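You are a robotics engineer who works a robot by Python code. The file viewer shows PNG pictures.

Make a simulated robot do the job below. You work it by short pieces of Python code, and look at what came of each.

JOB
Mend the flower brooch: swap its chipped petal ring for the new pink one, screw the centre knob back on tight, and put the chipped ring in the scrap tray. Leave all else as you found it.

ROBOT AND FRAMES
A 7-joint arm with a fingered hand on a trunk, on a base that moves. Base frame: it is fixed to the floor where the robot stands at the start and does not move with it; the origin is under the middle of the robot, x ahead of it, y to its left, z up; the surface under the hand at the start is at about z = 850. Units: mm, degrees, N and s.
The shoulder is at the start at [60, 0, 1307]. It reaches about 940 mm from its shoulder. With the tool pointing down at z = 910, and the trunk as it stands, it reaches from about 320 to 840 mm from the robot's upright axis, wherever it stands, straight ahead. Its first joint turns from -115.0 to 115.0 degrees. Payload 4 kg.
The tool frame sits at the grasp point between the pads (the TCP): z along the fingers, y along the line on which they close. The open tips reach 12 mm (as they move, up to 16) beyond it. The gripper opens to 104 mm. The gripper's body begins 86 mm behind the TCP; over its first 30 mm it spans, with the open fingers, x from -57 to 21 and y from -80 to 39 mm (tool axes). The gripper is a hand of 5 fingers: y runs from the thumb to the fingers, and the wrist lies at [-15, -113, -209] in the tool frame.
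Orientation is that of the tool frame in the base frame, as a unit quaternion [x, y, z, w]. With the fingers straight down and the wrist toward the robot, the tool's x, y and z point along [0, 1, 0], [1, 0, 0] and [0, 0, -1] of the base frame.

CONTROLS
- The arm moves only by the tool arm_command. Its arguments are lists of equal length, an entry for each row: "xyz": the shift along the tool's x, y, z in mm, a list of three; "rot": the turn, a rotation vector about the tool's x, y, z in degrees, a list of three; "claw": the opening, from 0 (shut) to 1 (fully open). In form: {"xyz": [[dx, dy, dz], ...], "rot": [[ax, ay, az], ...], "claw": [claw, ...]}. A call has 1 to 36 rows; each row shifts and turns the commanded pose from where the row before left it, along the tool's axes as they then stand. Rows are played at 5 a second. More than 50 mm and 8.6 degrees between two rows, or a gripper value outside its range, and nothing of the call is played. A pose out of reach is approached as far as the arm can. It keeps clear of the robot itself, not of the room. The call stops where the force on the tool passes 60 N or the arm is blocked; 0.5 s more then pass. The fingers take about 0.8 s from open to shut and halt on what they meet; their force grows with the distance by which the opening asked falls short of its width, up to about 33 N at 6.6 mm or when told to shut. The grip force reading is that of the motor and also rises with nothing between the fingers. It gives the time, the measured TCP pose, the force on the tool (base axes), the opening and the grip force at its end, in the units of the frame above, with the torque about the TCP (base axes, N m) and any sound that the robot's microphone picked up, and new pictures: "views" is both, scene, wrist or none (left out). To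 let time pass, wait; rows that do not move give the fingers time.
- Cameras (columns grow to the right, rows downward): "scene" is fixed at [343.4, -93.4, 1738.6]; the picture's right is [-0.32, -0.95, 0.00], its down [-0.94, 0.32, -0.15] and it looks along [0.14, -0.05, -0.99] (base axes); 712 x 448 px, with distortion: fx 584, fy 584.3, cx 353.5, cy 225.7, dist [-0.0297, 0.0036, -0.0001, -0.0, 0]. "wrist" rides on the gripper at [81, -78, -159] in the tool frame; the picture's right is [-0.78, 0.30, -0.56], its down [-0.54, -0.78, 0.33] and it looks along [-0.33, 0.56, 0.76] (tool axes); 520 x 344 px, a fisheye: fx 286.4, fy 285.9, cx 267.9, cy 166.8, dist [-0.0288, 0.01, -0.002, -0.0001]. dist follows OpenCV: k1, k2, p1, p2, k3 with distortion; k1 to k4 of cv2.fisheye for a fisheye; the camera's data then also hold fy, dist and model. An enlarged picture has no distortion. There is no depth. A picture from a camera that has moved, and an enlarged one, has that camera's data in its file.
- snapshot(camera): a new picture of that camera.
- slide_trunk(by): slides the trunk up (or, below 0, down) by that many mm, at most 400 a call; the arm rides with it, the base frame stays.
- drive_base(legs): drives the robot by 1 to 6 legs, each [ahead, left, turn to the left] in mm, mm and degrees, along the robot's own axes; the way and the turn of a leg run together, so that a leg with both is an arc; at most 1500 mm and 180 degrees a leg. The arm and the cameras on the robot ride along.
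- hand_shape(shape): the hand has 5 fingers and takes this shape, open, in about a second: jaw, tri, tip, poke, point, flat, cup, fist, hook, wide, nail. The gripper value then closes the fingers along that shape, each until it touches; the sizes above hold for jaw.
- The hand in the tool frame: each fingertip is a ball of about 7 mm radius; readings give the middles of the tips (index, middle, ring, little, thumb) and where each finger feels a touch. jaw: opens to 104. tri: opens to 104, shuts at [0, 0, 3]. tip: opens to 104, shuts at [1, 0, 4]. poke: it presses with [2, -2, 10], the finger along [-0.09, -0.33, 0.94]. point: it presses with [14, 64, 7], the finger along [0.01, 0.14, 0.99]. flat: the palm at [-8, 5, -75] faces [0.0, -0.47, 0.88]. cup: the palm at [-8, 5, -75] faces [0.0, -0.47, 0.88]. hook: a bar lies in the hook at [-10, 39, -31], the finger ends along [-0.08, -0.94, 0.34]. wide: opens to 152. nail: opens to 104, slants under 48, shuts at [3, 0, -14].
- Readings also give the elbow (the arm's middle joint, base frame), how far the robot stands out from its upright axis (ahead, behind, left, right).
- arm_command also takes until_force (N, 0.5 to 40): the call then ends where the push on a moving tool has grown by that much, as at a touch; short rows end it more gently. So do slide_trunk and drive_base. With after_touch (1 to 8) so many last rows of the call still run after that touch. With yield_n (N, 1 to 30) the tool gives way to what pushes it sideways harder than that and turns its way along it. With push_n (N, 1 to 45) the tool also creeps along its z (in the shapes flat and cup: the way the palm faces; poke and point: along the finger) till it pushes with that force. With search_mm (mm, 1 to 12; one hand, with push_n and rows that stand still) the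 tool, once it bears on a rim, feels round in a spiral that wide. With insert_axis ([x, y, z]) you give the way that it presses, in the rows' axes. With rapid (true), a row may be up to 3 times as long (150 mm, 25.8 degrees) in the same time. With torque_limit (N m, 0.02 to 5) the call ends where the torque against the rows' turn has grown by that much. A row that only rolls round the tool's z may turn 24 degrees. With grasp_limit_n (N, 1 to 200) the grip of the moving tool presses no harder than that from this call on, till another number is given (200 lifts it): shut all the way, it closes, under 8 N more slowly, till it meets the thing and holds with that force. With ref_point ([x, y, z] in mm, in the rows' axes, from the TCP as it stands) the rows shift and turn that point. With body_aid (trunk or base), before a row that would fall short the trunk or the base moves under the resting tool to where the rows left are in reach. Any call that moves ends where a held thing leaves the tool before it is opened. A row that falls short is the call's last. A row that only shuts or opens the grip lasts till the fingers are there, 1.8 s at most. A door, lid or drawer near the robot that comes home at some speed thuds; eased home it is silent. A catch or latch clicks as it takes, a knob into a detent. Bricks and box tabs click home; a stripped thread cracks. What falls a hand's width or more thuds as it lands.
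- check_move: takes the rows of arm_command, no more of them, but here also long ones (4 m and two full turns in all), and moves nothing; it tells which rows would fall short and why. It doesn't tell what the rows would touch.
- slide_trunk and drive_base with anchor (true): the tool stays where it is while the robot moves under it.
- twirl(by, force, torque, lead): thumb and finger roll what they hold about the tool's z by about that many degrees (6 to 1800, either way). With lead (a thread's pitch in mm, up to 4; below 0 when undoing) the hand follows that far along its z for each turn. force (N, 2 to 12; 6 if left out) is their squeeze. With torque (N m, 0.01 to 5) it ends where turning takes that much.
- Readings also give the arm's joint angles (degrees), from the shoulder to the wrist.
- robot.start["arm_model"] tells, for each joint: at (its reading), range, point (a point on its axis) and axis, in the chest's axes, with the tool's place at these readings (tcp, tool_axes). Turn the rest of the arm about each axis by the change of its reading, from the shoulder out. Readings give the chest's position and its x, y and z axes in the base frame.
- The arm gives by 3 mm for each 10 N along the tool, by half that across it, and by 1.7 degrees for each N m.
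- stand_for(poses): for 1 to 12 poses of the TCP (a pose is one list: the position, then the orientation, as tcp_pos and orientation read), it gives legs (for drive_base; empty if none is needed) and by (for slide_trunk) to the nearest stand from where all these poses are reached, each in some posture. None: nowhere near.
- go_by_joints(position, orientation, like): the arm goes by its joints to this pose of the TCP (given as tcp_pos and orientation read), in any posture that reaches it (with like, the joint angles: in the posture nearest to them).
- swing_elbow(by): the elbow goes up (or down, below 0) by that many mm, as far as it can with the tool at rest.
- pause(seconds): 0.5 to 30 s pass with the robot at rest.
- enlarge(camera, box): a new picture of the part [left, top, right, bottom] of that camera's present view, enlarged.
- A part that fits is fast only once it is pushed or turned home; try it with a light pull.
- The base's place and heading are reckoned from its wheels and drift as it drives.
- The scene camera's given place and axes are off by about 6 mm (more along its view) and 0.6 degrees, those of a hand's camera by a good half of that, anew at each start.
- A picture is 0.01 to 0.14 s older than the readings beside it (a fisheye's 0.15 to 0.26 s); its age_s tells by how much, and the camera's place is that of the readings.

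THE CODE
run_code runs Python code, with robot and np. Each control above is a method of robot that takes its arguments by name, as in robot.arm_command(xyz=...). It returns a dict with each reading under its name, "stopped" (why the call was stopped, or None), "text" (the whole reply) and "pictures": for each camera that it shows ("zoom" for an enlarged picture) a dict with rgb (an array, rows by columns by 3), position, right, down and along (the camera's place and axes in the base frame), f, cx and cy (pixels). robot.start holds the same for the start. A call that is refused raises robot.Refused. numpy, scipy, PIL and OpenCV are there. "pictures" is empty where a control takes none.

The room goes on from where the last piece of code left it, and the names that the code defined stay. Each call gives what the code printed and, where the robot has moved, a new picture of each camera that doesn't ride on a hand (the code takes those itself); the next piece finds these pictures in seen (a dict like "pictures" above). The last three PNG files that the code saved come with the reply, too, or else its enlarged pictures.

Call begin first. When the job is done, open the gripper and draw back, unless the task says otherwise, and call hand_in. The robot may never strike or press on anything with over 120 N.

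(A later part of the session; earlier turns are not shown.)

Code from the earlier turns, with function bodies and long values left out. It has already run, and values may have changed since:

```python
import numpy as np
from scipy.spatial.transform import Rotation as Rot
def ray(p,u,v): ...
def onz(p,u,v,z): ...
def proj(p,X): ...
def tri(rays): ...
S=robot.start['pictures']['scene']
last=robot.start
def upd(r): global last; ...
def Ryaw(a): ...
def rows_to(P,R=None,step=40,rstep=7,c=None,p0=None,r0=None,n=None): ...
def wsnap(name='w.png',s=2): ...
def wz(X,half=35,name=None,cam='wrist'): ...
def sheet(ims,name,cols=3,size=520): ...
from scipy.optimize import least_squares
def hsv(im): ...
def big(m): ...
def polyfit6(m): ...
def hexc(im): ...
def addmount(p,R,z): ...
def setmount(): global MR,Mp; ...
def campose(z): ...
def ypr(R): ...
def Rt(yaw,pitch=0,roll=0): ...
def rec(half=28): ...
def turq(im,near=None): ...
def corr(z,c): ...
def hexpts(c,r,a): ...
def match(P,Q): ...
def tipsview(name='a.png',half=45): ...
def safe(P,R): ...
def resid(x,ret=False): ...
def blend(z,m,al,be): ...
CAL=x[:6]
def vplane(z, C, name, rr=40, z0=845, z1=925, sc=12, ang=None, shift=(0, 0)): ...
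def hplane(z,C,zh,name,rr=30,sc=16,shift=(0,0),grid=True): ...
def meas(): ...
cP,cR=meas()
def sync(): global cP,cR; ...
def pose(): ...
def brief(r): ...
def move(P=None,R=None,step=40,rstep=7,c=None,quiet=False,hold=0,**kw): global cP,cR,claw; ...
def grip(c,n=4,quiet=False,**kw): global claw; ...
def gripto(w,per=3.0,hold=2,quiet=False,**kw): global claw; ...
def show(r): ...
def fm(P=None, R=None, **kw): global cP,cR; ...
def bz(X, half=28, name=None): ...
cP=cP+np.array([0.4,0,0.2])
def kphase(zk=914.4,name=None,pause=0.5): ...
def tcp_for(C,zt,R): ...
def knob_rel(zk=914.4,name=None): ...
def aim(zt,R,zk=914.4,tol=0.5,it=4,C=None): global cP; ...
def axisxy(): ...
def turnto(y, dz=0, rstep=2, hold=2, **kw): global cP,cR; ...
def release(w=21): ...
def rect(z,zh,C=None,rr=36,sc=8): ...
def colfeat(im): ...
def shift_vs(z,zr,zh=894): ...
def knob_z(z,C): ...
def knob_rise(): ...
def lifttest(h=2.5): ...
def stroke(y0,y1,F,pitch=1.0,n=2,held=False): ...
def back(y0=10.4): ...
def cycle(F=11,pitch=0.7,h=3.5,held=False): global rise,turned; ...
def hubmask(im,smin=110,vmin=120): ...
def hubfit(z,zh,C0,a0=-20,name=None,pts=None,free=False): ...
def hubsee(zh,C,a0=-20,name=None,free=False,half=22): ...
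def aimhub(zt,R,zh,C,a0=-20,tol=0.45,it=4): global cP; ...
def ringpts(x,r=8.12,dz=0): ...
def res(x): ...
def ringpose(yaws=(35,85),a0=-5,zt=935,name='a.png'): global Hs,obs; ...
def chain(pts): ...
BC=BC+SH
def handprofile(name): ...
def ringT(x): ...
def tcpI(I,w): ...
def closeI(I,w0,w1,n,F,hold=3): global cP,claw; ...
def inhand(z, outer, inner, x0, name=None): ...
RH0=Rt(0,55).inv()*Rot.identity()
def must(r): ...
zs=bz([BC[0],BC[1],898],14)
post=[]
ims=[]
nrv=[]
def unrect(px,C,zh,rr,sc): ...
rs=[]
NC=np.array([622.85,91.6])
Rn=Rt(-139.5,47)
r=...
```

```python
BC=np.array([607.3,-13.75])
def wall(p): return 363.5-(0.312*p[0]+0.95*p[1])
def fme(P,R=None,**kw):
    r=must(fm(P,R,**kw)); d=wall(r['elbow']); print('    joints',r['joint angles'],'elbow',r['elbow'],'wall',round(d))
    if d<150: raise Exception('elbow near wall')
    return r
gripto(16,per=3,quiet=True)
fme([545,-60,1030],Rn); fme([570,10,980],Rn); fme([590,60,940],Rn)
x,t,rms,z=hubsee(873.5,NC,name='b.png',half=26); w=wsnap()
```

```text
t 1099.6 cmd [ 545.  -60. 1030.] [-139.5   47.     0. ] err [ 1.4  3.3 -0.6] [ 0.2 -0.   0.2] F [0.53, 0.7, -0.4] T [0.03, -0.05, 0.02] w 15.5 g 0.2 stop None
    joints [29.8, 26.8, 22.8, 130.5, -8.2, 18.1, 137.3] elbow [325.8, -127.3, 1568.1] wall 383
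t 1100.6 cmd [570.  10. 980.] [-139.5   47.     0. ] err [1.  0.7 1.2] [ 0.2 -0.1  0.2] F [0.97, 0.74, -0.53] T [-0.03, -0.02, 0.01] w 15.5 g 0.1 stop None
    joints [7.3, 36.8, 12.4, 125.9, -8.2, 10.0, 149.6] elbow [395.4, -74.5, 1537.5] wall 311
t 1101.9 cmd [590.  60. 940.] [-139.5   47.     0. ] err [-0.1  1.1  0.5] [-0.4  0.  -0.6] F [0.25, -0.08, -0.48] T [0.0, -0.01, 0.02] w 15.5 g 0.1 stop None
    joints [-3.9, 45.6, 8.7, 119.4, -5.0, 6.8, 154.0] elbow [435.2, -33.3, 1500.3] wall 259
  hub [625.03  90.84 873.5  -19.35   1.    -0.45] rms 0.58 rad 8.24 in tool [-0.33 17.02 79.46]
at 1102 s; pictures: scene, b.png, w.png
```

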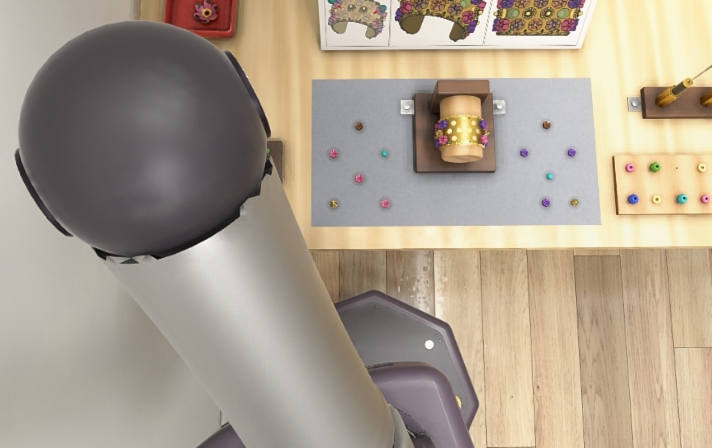

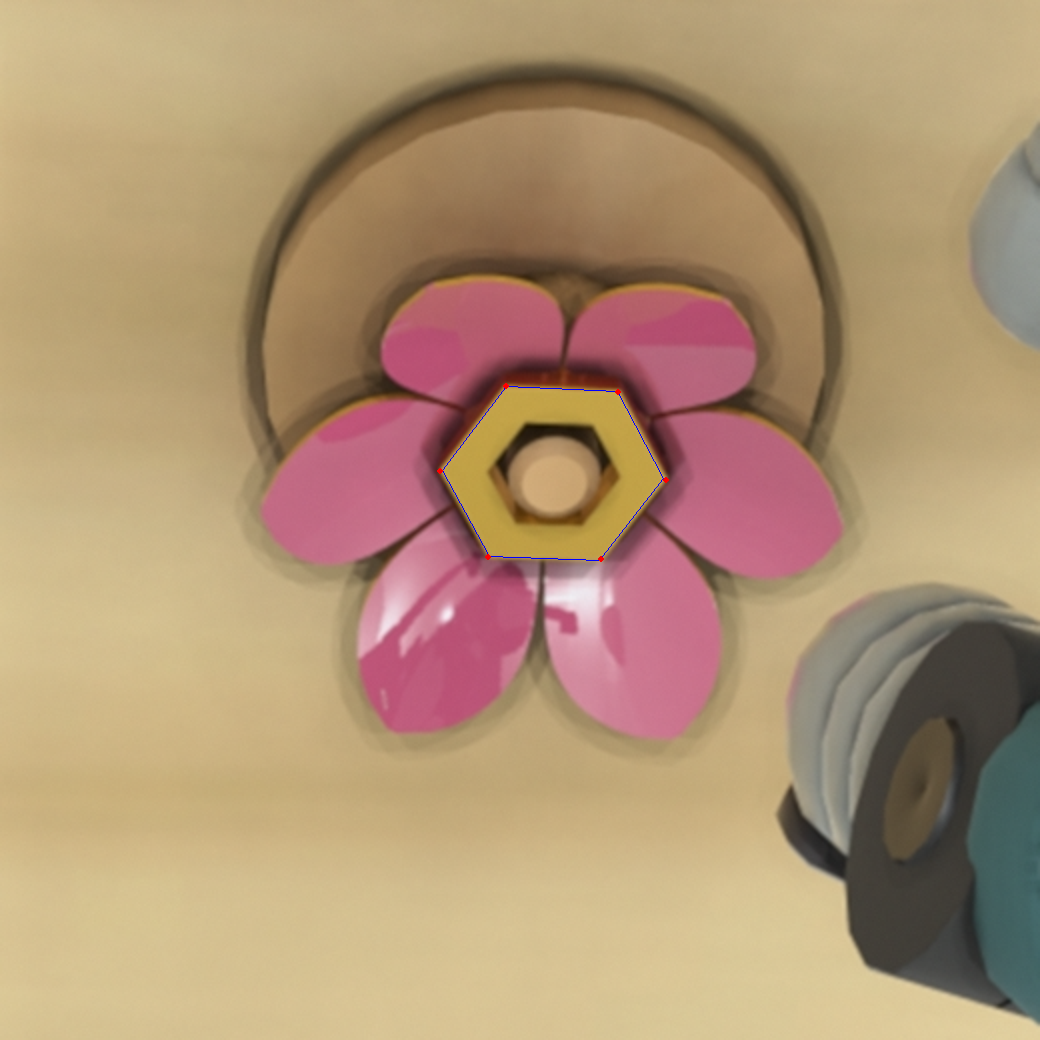

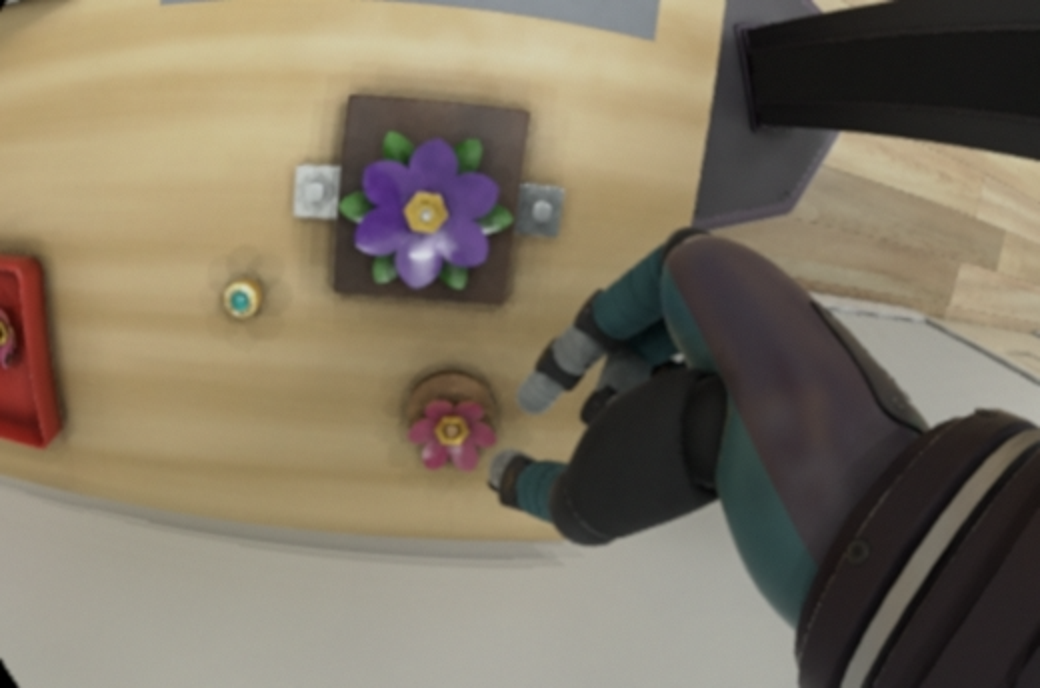

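```python
r=upd(robot.swing_elbow(by=-70)); print(r['text']); p,R=meas(); print(p-cP,ypr(R)-ypr(cR))
```

```text
t: 1105.1
tcp_pos: [589.4, 59.8, 940.8]
orientation: [0.832, -0.384, 0.166, -0.363]
contact_force: [-0.7, -0.4, 1.9]
wrist_torque: [-0.05, -0.03, 0.02]
width: 15.5
grip_force: 0.1
shape: tip
fingertips: [[1.0, 14.8, 4.5], [-9.4, -4.0, -46.5], [-25.2, -7.0, -55.2], [-37.9, -8.0, -62.0], [-0.2, -16.5, 2.8]]
joint angles: [-52.8, 60.4, -47.6, 119.5, 92.7, 42.3, 79.0]
elbow: [370.6, 197.9, 1428.5]
trunk travel left (down, up): [-837.0, 153.0]
robot x, y, heading: [127.3, -50.6, 0.2]
stands out: [486.0, 276.0, 328.0, 276.0]
chest position: [128.9, -47.3, 1257.1]
chest axes: [[1.0, 0.0022, -0.0013], [-0.0022, 1.0, -0.0014], [0.0013, 0.0014, 1.0]]
[ 0.46042584 -0.41658599  0.07883939] [-0.10018586  0.02844819 -0.13653563]
at 1105 s; pictures: scene
```

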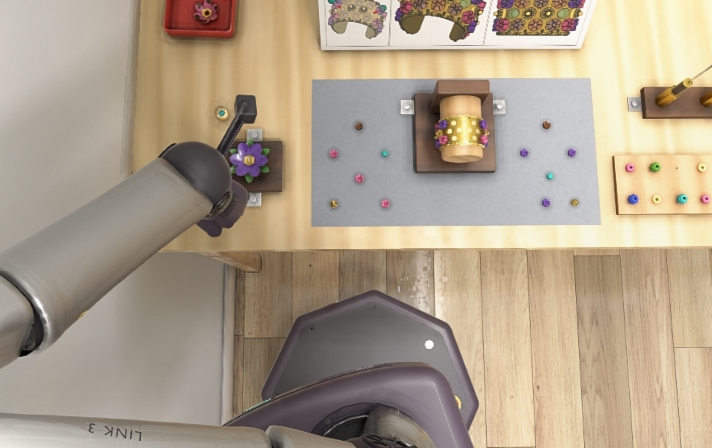

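```python
r=upd(robot.swing_elbow(by=62)); print(r['text']); p,R=meas(); print(p-cP,ypr(R)-ypr(cR),wall(r['elbow']))
# where is the wall really?
for px in [(228,300),(222,440)]: 
    X=onz(S,*px,0); print('floor line',X.round(),wall(X).round())
for px in [(222,300),(217,440)]: 
    X=onz(S,*px,80); print('skirting top',X.round(),wall(X).round())
z=robot.enlarge(camera='scene',box=[100,215,280,330])
```

```text
t: 1106.4
tcp_pos: [589.2, 60.0, 940.8]
orientation: [0.833, -0.384, 0.166, -0.363]
contact_force: [-0.5, 0.4, 0.2]
wrist_torque: [-0.04, -0.02, -0.03]
width: 15.5
grip_force: 0.1
shape: tip
fingertips: [[1.0, 14.8, 4.5], [-9.4, -4.0, -46.5], [-25.2, -7.0, -55.2], [-37.9, -8.0, -62.0], [-0.2, -16.5, 2.8]]
joint angles: [-33.5, 48.7, -24.6, 119.5, 78.9, 22.6, 81.7]
elbow: [406.9, 96.4, 1488.7]
trunk travel left (down, up): [-837.0, 153.0]
robot x, y, heading: [127.3, -50.6, 0.2]
stands out: [486.0, 276.0, 276.0, 276.0]
chest position: [129.0, -47.4, 1257.0]
chest axes: [[1.0, 0.0023, -0.0014], [-0.0023, 1.0, -0.0012], [0.0014, 0.0012, 1.0]]
[ 0.21781912 -0.21403939  0.12502897] [-0.02245538 -0.0048094  -0.06829256] 144.9672
floor line [502. 245.   0.] -26.0
floor line [127. 380.   0.] -37.0
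skirting top [500. 245.  80.] -26.0
skirting top [141. 371.  80.] -33.0
at 1106 s; pictures: scene, 1811_zoom.png
```

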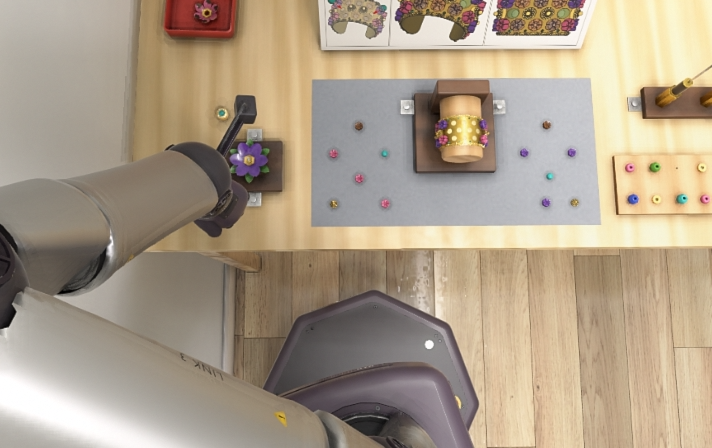

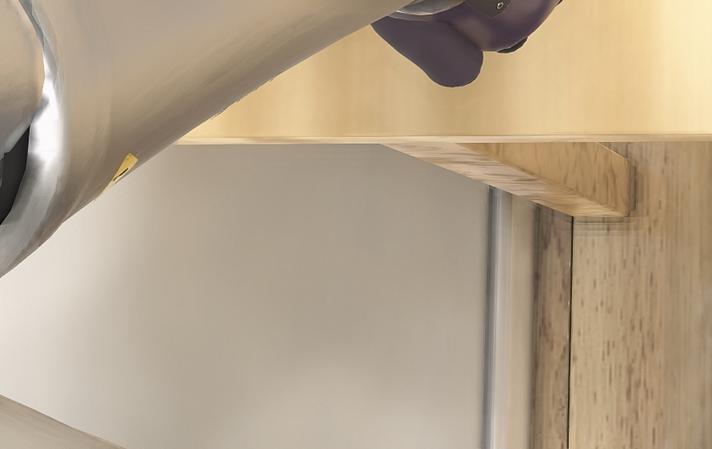

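```python
r=must(fm([570,-40,1020],Rn)); print(r['joint angles'],r['elbow'])
r=must(fm([560,-90,1060],Rn)); print(r['joint angles'],r['elbow'])
r=upd(robot.go_by_joints(position=[560,-90,1060],orientation=[float(v) for v in Rn.as_quat()],like=[60,50,55,125,100,-40,30])); print(r['joint angles'],r['elbow'],r['stopped']); sync()
fme([570,10,980],Rn); fme([590,60,940],Rn)
x,t,rms,z=hubsee(873.5,NC,half=26)
```

```text
t 1107.7 cmd [ 570.  -40. 1020.] [-139.5   47.     0. ] err [-0.8  0.5 -0.3] [-0.2  0.1 -0.4] F [-0.31, -0.26, 0.72] T [0.03, 0.02, 0.01] w 15.5 g 0.1 stop None
[-27.8, 35.1, -38.1, 126.5, 61.6, 32.3, 80.5] [364.7, 43.9, 1546.2]
t 1109.1 cmd [ 560.  -90. 1060.] [-139.5   47.     0. ] err [-1.6 -2.3  0.6] [-0.3  0.  -0.5] F [-0.08, -0.22, 0.25] T [0.01, -0.02, 0.03] w 15.5 g 0.0 stop None
[-26.2, 29.6, -47.4, 126.4, 52.1, 39.1, 80.0] [343.4, 27.8, 1562.6]
[72.5, 47.6, 71.1, 126.4, 120.9, -43.9, -4.8] [267.9, -295.2, 1493.5] None
t 1116.0 cmd [570.  10. 980.] [-139.5   47.     0. ] err [ 0.8 -0.7  0.3] [0.1 0.1 0.4] F [0.61, 0.32, -0.63] T [-0.01, 0.03, 0.03] w 15.5 g 0.0 stop None
    joints [42.2, 53.2, 52.9, 126.0, 99.6, -33.0, 29.4] elbow [393.2, -237.7, 1466.3] wall 467
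t 1117.0 cmd [590.  60. 940.] [-139.5   47.     0. ] err [0.9 0.6 0.7] [0.1 0.1 0.4] F [0.43, 0.26, -0.92] T [0.04, 0.02, -0.01] w 15.5 g 0.0 stop None
    joints [29.4, 60.4, 47.8, 119.5, 91.8, -33.3, 41.2] elbow [451.6, -200.7, 1430.8] wall 413
  hub [622.5   91.59 873.5  -19.05   1.42  -0.09] rms 0.66 rad 8.27 in tool [-3.07 18.16 78.34]
at 1118 s; pictures: scene, 1829_zoom.png
```

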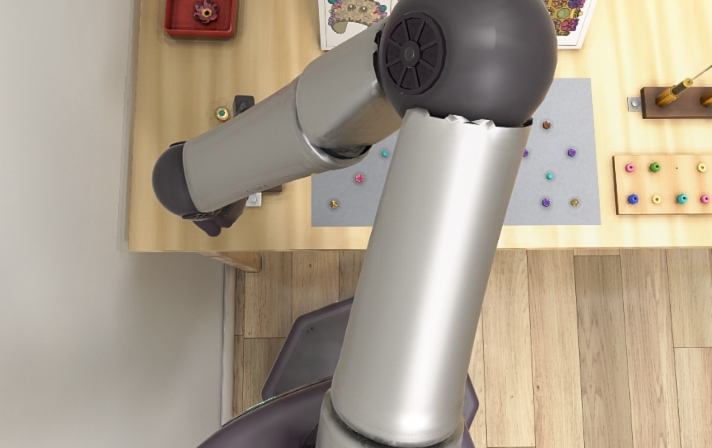

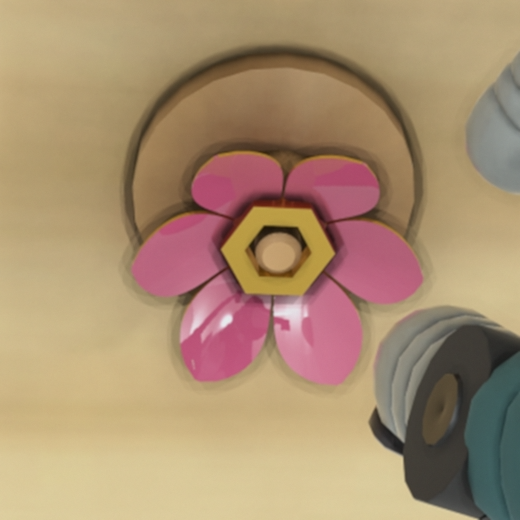

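```python
ty=Rn.apply([0,1,0]); tz=Rn.apply([0,0,1])
u=np.array([np.cos(np.radians(-139.3)),np.sin(np.radians(-139.3)),0])
Pp=np.r_[NC,873.5]+17.0*u+[0,0,3.5]
I0=Pp+11.3*ty
fme(tcpI(I0-40*tz,15.5),Rn,step=10)
for it in range(4):
    r=must(move(tcpI(I0-25*tz,15.5),Rn,step=3,hold=2,quiet=True)); p,_=meas(); cP[2]+=0.3*(p[2]-cP[2])
    x,t,rms,z=hubsee(873.5,NC,name='b.png',half=26); d=x[:2]-NC; print((p-cP).round(1))
    if np.linalg.norm(d)<0.5 or rms>2: break
    cP[:2]-=0.6*d
```

```text
t 1119.0 cmd [587.4  61.2 909.8] [-139.5   47.     0. ] err [0.8 0.5 0.1] [0.2 0.1 0.4] F [0.08, -0.13, -0.06] T [0.03, -0.02, -0.01] w 15.5 g 0.1 stop None
    joints [26.8, 64.5, 44.0, 118.1, 84.5, -31.7, 46.9] elbow [473.3, -189.2, 1405.0] wall 396
  hub [623.56  90.79 873.5  -18.93   1.24  -0.33] rms 0.8 rad 8.27 in tool [ 1.02 -5.39 43.84]
[-0.2  0.3 -0.3]
  hub [622.83  91.08 873.5  -19.06   0.92  -0.36] rms 0.77 rad 8.24 in tool [ 0.32 -5.15 43.56]
[ 1.3  0.5 -0.3]
  hub [622.94  91.03 873.5  -18.99   0.74  -0.12] rms 0.7 rad 8.24 in tool [ 0.43 -5.18 43.6 ]
[ 1.3  0.5 -0.3]
  hub [623.11  91.22 873.5  -19.03   1.1   -0.35] rms 0.63 rad 8.24 in tool [ 0.4  -5.27 43.87]
[ 1.   0.2 -0.1]
at 1125 s; pictures: scene, b.png
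```

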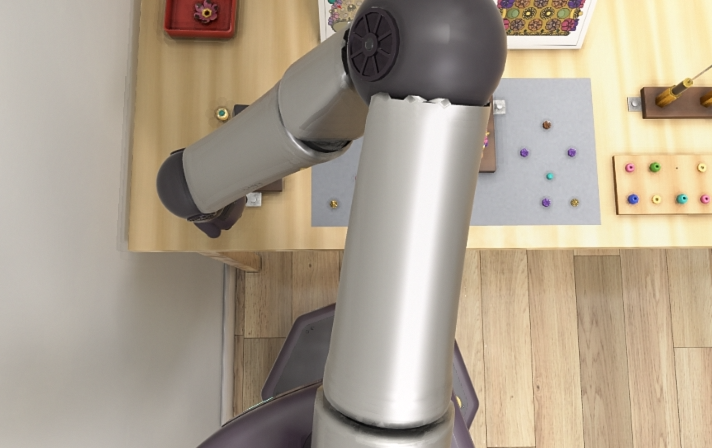

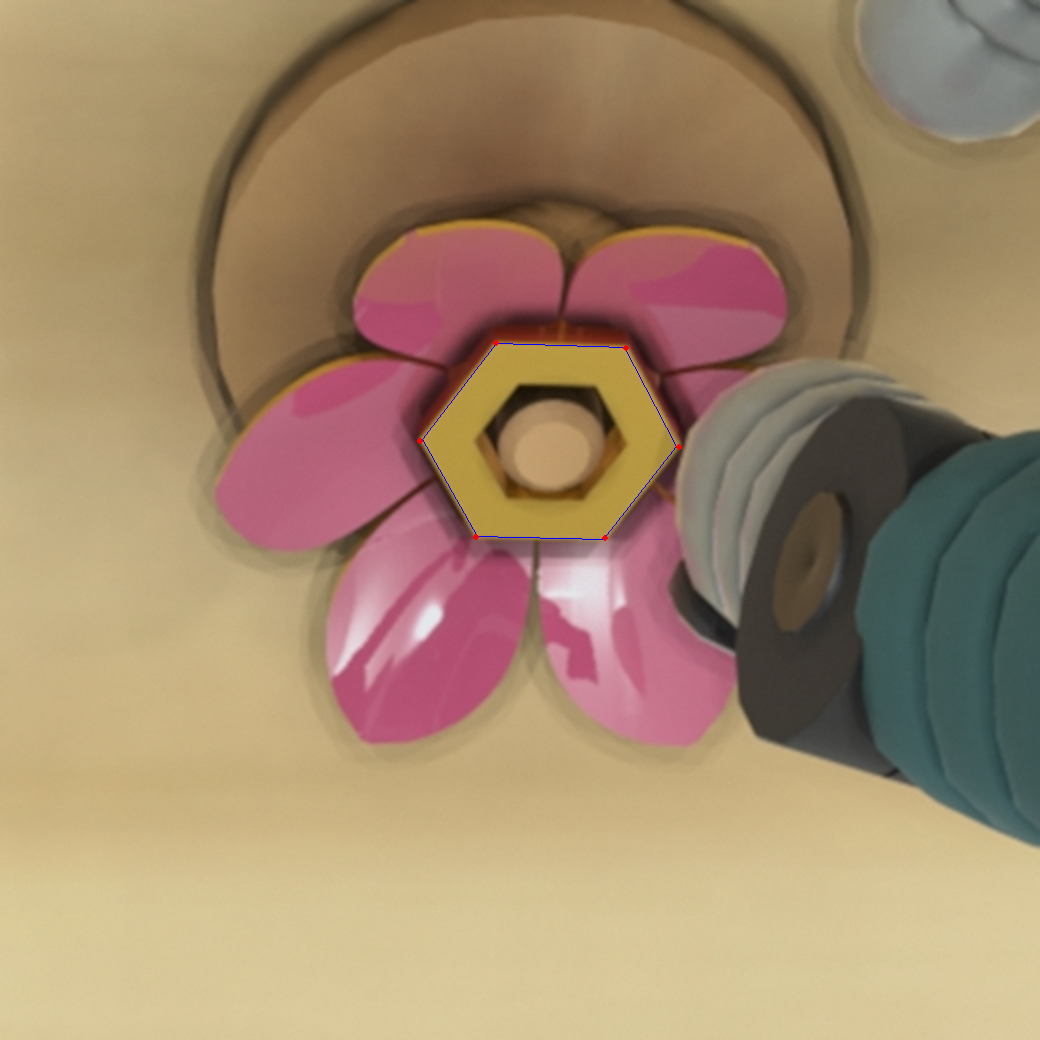

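```python
for s_ in (14,7,3,-0.5):
    r=must(move(tcpI(I0-s_*tz,15.5),Rn,step=2,hold=2))
    if 'touch' in r: print(r['touch']); break
upd(robot.pause(seconds=0.5)); show(last); z=bz(Pp,34,'a.png'); w=wsnap()
```

```text
t 1126.2 cmd [601.8  73.6 892.1] [-139.5   47.     0. ] err [ 1.8 -0.1  0.3] [-0.4 -0.1 -0.2] F [0.27, -0.11, -0.28] T [0.0, 0.01, 0.01] w 15.5 g 0.0 stop None
t 1127.5 cmd [605.7  76.9 887.3] [-139.5   47.     0. ] err [1.6 0.6 1.3] [-0.4 -0.2 -0.2] F [0.09, -0.23, 0.23] T [-0.01, 0.02, 0.0] w 15.5 g 0.1 stop None
t 1128.6 cmd [608.   78.8 884.6] [-139.5   47.     0. ] err [ 1.5 -0.3  0.5] [-0.3 -0.2 -0.1] F [-0.04, 0.13, 0.32] T [-0.04, 0.02, 0.01] w 15.5 g 0.0 stop None
t 1129.5 cmd [609.9  80.5 882.2] [-139.5   47.     0. ] err [1.3 0.5 0.5] [-0.4 -0.2 -0.3] F [0.67, -0.34, -0.15] T [-0.02, 0.0, -0.01] w 15.5 g 0.1 stop None
t 1130.0 c 16.0 w 15.5 g 0.0 I [1.0, 14.8, 4.5] T [-0.2, -16.5, 2.8] F [0.61, 0.15, 0.31] T [-0.02, 0.0, -0.02] {} None
at 1130 s; pictures: scene, a.png, w.png
```

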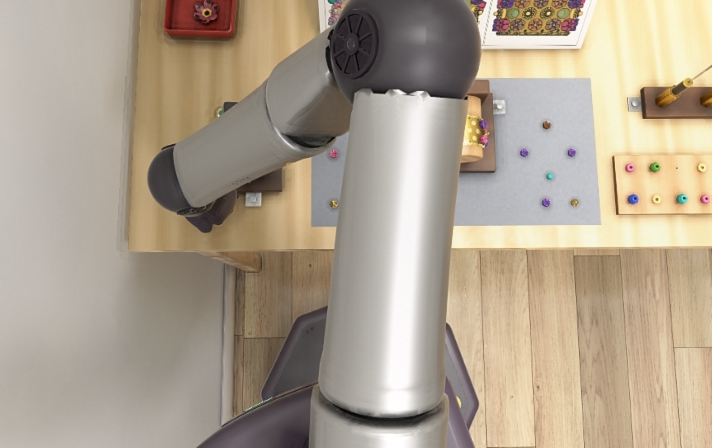

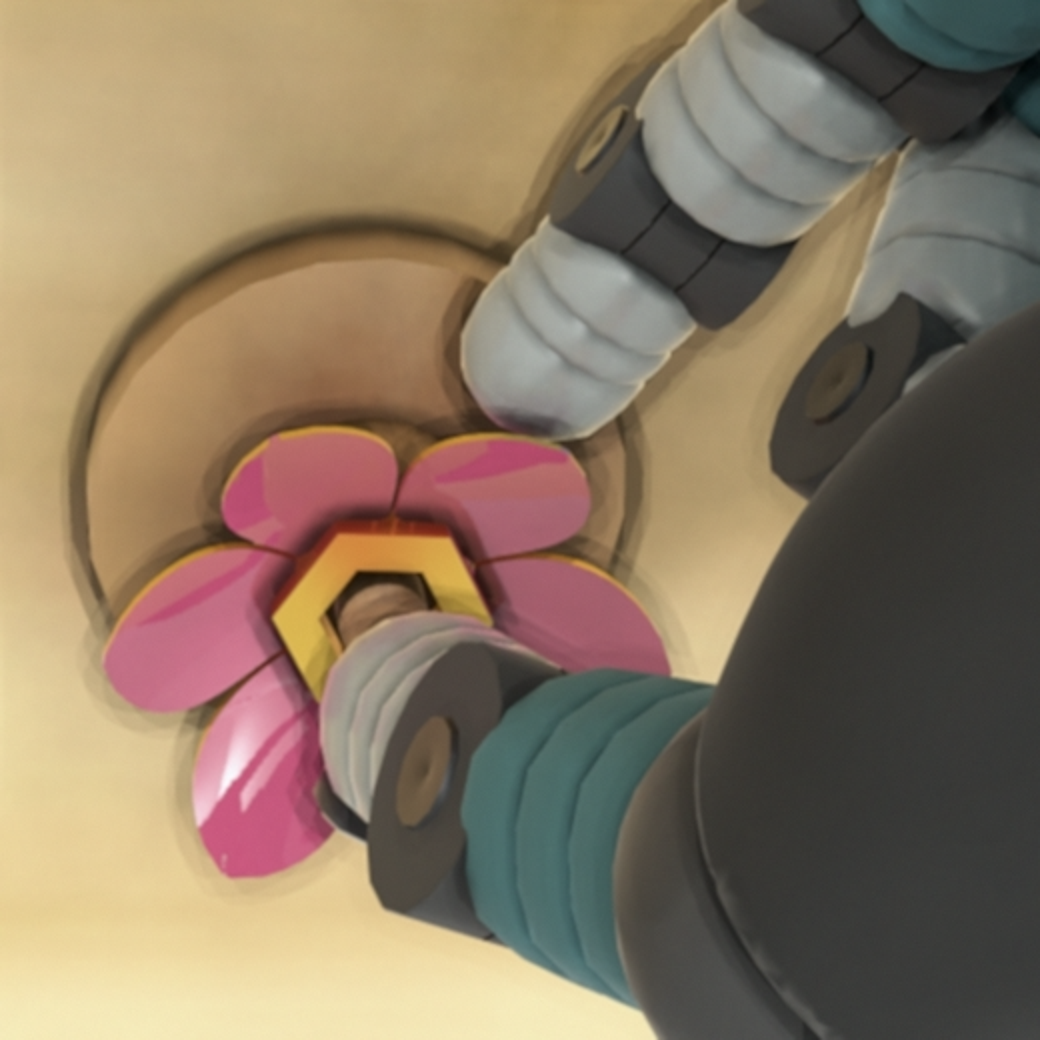

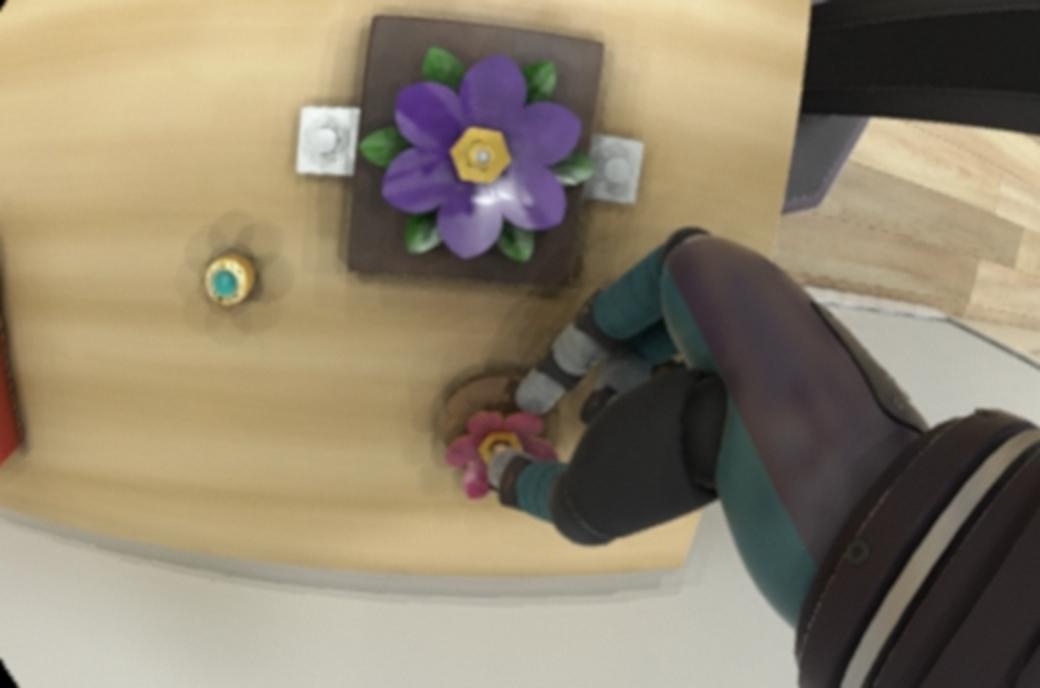

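```python
q=corr(z,CAL)
W={k:onz(q,(p[0]-.5)/2,(p[1]-.5)/2,873.5) for k,p in {0:(448,534),1:(332,533),2:(273,617),5:(492,619)}.items()}
c=(W[2]+W[5])/2; c2=W[0]+W[2]-W[1]; print(c,c2,NC, np.linalg.norm(W[2]-W[5]))
d=(c+c2)[:2]/2-NC
if np.linalg.norm(d)<2: cP[:2]-=0.7*d
I1=Pp+8.6*ty+0.3*tz
r=must(closeI(I1,16,7,12,5))
r=closeI(I1-1.0*ty,7,0,10,5,hold=5); upd(robot.pause(seconds=0.5)); z=bz(Pp-12*u,30,'a.png')
```

```text
[622.80857444  90.60935761 873.5       ] [622.42334112  90.66822548 873.5       ] [622.85  91.6 ] 16.395725279349634
t 1133.3 c 7.0 w 5.1 g 0.1 I [1.4, 11.2, 3.7] T [-0.7, -12.1, 3.9] F [-0.61, 0.17, -0.11] T [0.02, -0.02, -0.01] {} None
t 1136.7 c 0.0 w 0.0 g 4.9 I [0.4, 5.8, 3.9] T [-0.7, -5.8, 2.9] F [0.31, 0.0, 0.59] T [0.02, 0.03, -0.03] {'touch': [[1.3, 1.1, 3.6], None, None, None, [-0.4, -0.9, 4.3]]} None
at 1137 s; pictures: scene, a.png
```

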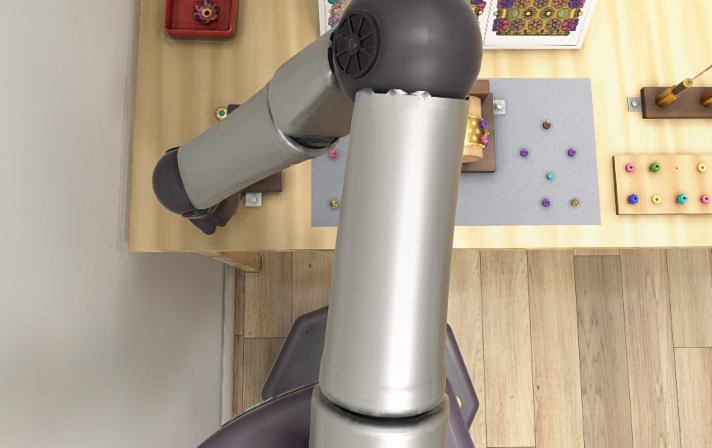

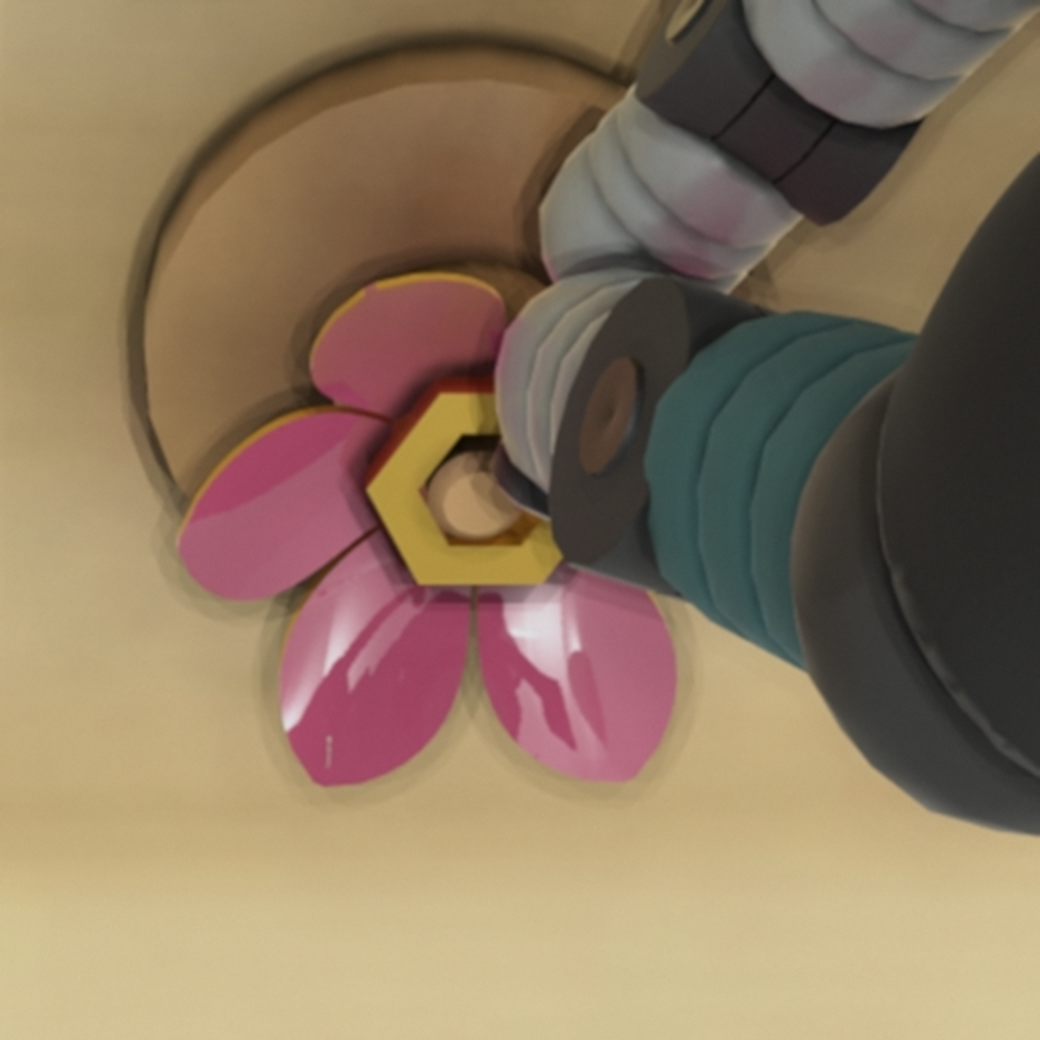

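```python
def inhand2(z,outer,inner,x0,depth=None):
    q=corr(z,CAL); cam_t=cR.inv().apply(q['position']-cP)
    def mdl(x,r,k,dz=0): 
        return cP+cR.apply(x[:3]+(Rot.from_rotvec(np.radians(x[3:6]))*RH0).apply([r*np.cos(np.radians(60*k)),r*np.sin(np.radians(60*k)),dz]))
    def f(x):
        o=[proj(q,mdl(x,8.2,k))-(np.array(p)-0.5)/2 for k,p in outer.items()]+[proj(q,mdl(x,x[6],k))-(np.array(p)-0.5)/2 for k,p in inner.items()]
        e=[(x[6]-4.68)*3]
        if depth is not None: e.append((np.linalg.norm(x[:3]-cam_t)-depth)*20)
        return np.r_[np.ravel(o),e]
    s=least_squares(f,x0); x=s.x; Rr=Rot.from_rotvec(np.radians(x[3:6]))*RH0
    print('in hand',x.round(2),'rms',np.sqrt(np.mean(s.fun**2)).round(2),'dist',np.linalg.norm(x[:3]-cam_t).round(1),'world',(cP+cR.apply(x[:3])).round(2),'ring ypr',(cR*Rr).as_euler('ZYX',degrees=True).round(1),'pinch',Rr.inv().apply(np.array([0.2,0,3.7])-x[:3]).round(1))
    return x,Rr
o_={1:(440,393),2:(366,488),3:(419,584),4:(543,584)}; i_={1:(462,436),2:(420,490),3:(449,544),4:(521,544)}
xh,Rr=inhand2(z,o_,i_,np.array([0,-8,19,8,0,0,4.68]))
q=corr(z,CAL); cw=onz(q,*proj(q,cP+cR.apply(xh[:3])),873.6); DEP=np.linalg.norm(cw-q['position']); print(cw,DEP)
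xh,Rr=inhand2(z,o_,i_,xh,DEP)
for dz in (2,3,4,12):
    r=must(move(cP+[0,0,dz],step=1 if dz<10 else 3,hold=2,quiet=True)); show(r)
upd(robot.pause(seconds=0.5)); z=bz(cP+cR.apply(xh[:3]),22,'a.png')
```

```text
in hand [  0.6  -11.05  15.87   8.86  -0.54  -0.79   4.69] rms 0.23 dist 207.1 world [622.64  90.56 876.63] ring ypr [-138.6    0.9    0.3] pinch [16.4 -0.7  0.5]
[622.78903529  92.58068409 873.6       ] 210.70612266558516
in hand [-0.81 -9.83 19.01  9.9  -1.37 -0.02  4.7 ] rms 0.35 dist 210.7 world [622.84  92.57 873.6 ] ring ypr [-138.4    1.9   -0.8] pinch [17.8  0.6  3.9]
t 1138.1 c 0.0 w 0.0 g 5.1 I [0.4, 5.8, 3.9] T [-0.7, -5.8, 2.9] F [0.64, 0.05, -0.12] T [0.01, -0.02, -0.04] {'touch': [[0.2, 1.0, 3.8], None, None, None, [0.6, -1.1, 3.4]]} None
t 1139.2 c 0.0 w 0.0 g 4.9 I [0.4, 5.8, 3.9] T [-0.7, -5.8, 2.9] F [0.58, -0.2, 0.37] T [0.0, 0.01, 0.0] {'touch': [[1.2, 0.8, 4.3], None, None, None, [0.4, -1.1, 4.3]]} None
t 1140.5 c 0.0 w 0.0 g 4.6 I [0.4, 5.8, 3.9] T [-0.7, -5.8, 2.9] F [-0.27, -0.23, -0.06] T [0.01, 0.0, 0.0] {'touch': [[1.2, 0.9, 4.0], None, None, None, [0.1, -1.0, 3.9]]} None
t 1141.8 c 0.0 w 0.0 g 5.6 I [0.4, 5.8, 3.9] T [-0.7, -5.8, 2.9] F [-0.27, 0.45, -0.3] T [0.02, 0.01, 0.04] {'touch': [[0.3, 1.4, 3.6], None, None, None, [0.0, -0.7, 3.5]]} None
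at 1142 s; pictures: scene, a.png
```

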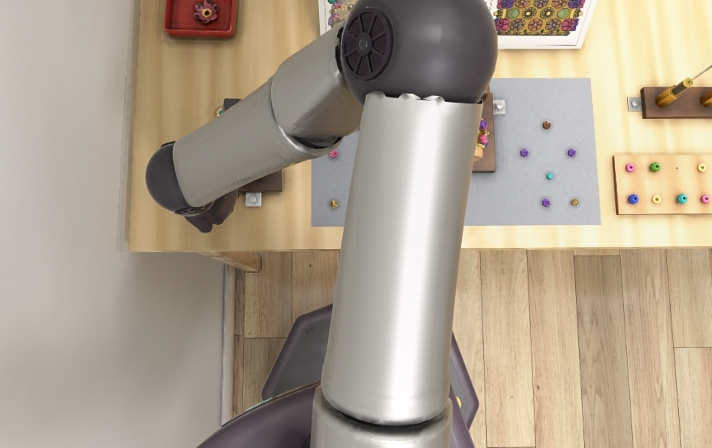

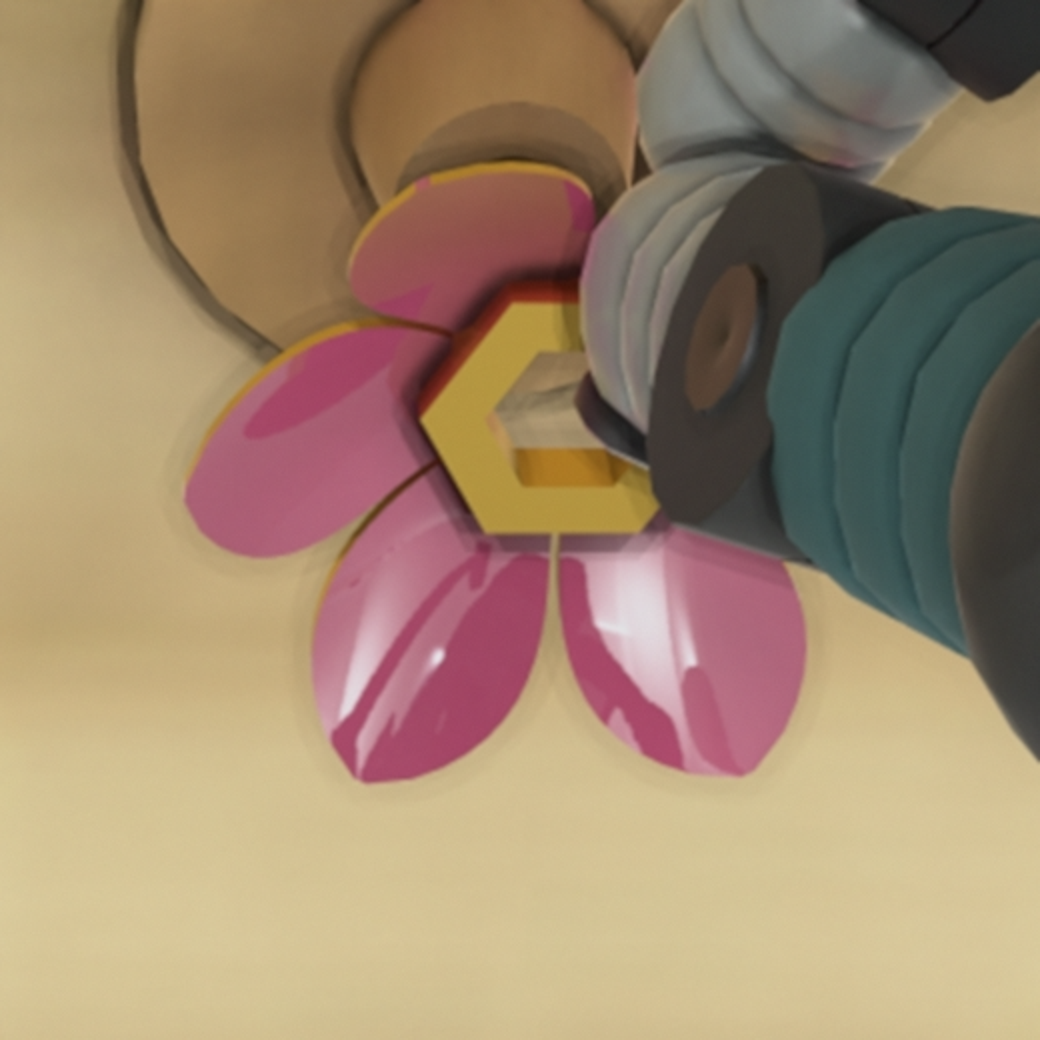

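```python
DEP=210.1
xh,Rr=inhand2(z,{1:(512,302),2:(420,419),3:(487,533),4:(640,533)},{1:(540,352),2:(487,419),3:(523,486),4:(613,486)},xh,DEP)
def hand_for(hub,yaw=-139.3,tilt=0):
    # hand pose that puts the hub's top centre at hub; tilt>0 raises the pinched side
    Rw=Rot.from_euler('ZYX',[yaw,-tilt,0],degrees=True); R=Rw*Rr.inv(); return np.array(hub,float)-R.apply(xh[:3]),R
fme(cP+[0,0,40],step=8)
P,R=hand_for([BC[0],BC[1],935]); print(P,ypr(R)); fme(P,R,step=12)
P,R=hand_for([BC[0],BC[1],922]); fme(P,R,step=4)
upd(robot.pause(seconds=0.5)); z=bz([BC[0],BC[1],910],26,'a.png')
print('stud top predicted at',proj(corr(z,CAL),[BC[0],BC[1],904.6])*2,'hub',proj(corr(z,CAL),cP+cR.apply(xh[:3]))*2)
```

```text
in hand [-0.38 -9.4  18.32  7.75 -0.16 -1.71  4.76] rms 0.25 dist 210.1 world [622.5   91.73 894.75] ring ypr [-138.3   -0.3    1.2] pinch [17.1  0.3  3. ]
t 1143.8 cmd [607.7  78.6 940.4] [-139.5   47.     0. ] err [ 0.8 -1.5  0.8] [-0.4 -0.1 -0.2] F [-0.11, -0.58, 0.71] T [-0.01, -0.02, -0.02] w 0.0 g 5.1 stop None
    joints [27.5, 62.1, 49.4, 115.6, 95.8, -35.6, 37.9] elbow [464.2, -190.6, 1419.2] wall 400
[592.31956113 -26.75131152 940.52965149] [-141.82765538   47.22629506   -1.81431521]
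t 1146.1 cmd [592.3 -26.8 940.5] [-141.8   47.2   -1.8] err [-0.5 -0.3  0.7] [-0.1  0.1 -0.1] F [-0.18, -0.52, 0.2] T [0.01, 0.02, 0.0] w 0.0 g 4.6 stop None
    joints [44.7, 59.7, 47.2, 120.1, 98.4, -30.4, 21.8] elbow [402.8, -261.9, 1432.9] wall 487
t 1147.4 cmd [592.3 -26.8 927.5] [-141.8   47.2   -1.8] err [-0.3 -1.5 -0.3] [-0.   0.1 -0. ] F [0.04, 0.39, -0.19] T [0.02, 0.01, 0.03] w 0.0 g 5.2 stop None
    joints [43.3, 61.3, 45.2, 119.4, 95.4, -29.2, 24.1] elbow [411.7, -258.5, 1424.6] wall 481
stud top predicted at [560.79957824 387.93649447] hub [592.55502758 543.48213831]
at 1148 s; pictures: scene, a.png
```

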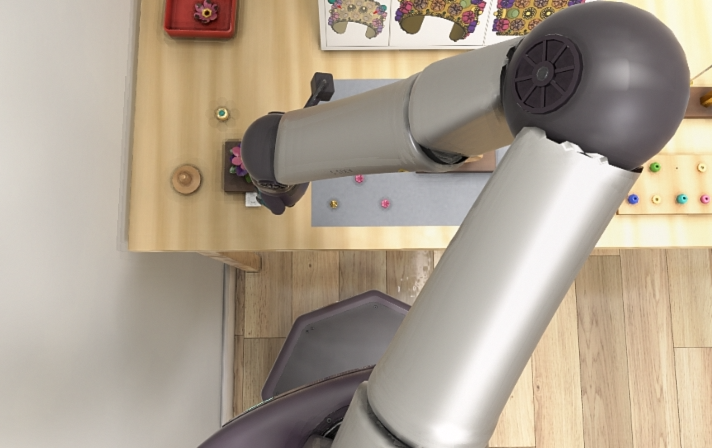

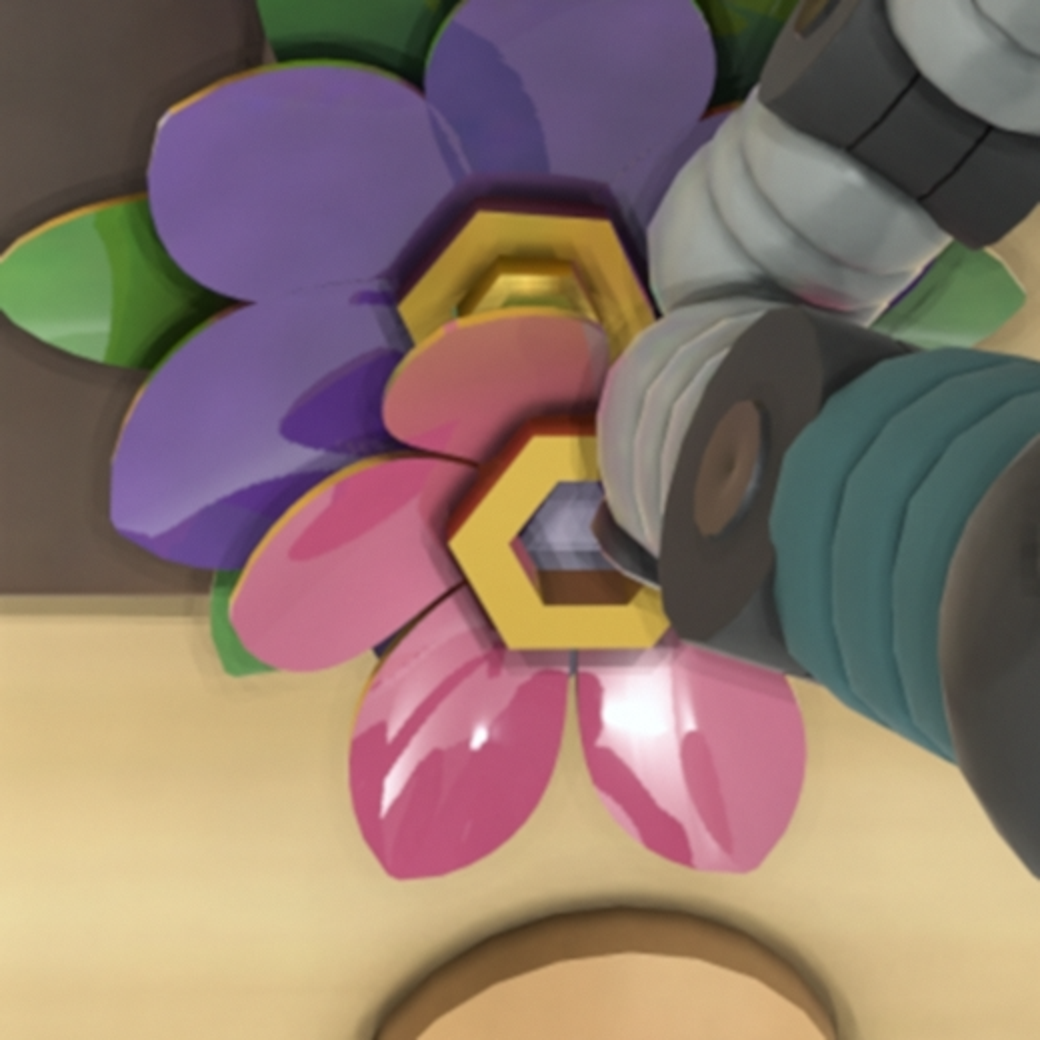

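```python
q=corr(z,CAL)
A,B,C_=[onz(q,(p[0]-.5)/2,(p[1]-.5)/2,894.6) for p in [(399,306),(478,211),(610,220)]]
c=A+C_-B; print(c,BC,np.linalg.norm(A-B),np.linalg.norm(B-C_),np.degrees(np.arctan2(*(C_-B)[1::-1])))
xh2,Rr2=inhand2(z,{1:(533,435),2:(449,542),3:(510,648),4:(650,648)},{1:(558,481),2:(510,542),3:(544,604),4:(627,604)},xh,DEP)
d=c[:2]-BC
if np.linalg.norm(d)<2.5: cP[:2]-=0.7*d
P,R=hand_for([BC[0],BC[1],915]); must(move(P,R,step=2,hold=2))
P,R=hand_for([BC[0],BC[1],910.5]); must(move(P,R,step=1.5,hold=2))
upd(robot.pause(seconds=0.5)); z=bz([BC[0],BC[1],905],20,'a.png')
print('stud top predicted at',proj(corr(z,CAL),[BC[0],BC[1],904.6])*2,'hub',proj(corr(z,CAL),cP+cR.apply(xh[:3]))*2)
```

```text
[608.31313939 -13.4104868  894.6       ] [607.3  -13.75] 8.218756523609777 8.459147955078869 157.91364836307812
in hand [-0.35 -9.36 18.32  7.44 -0.12 -1.73  4.75] rms 0.16 dist 210.1 world [607.22 -14.18 921.89] ring ypr [-139.3   -0.3    0. ] pinch [17.1  0.3  3. ]
t 1149.2 cmd [592.3 -26.8 920.5] [-141.8   47.2   -1.8] err [ 0.6 -0.1 -0.3] [-0.1  0.1  0. ] F [0.05, -0.21, 0.33] T [0.0, 0.02, 0.0] w 0.0 g 4.9 stop None
t 1150.3 cmd [592.3 -26.8 916. ] [-141.8   47.2   -1.8] err [ 0.9 -0.2 -0.4] [-0.1  0.  -0.1] F [0.16, 0.37, 0.03] T [-0.01, 0.0, 0.03] w 0.0 g 4.9 stop None
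stud top predicted at [539.50144088 461.82110885] hub [551.85300825 524.05468129]
at 1151 s; pictures: scene, a.png
```

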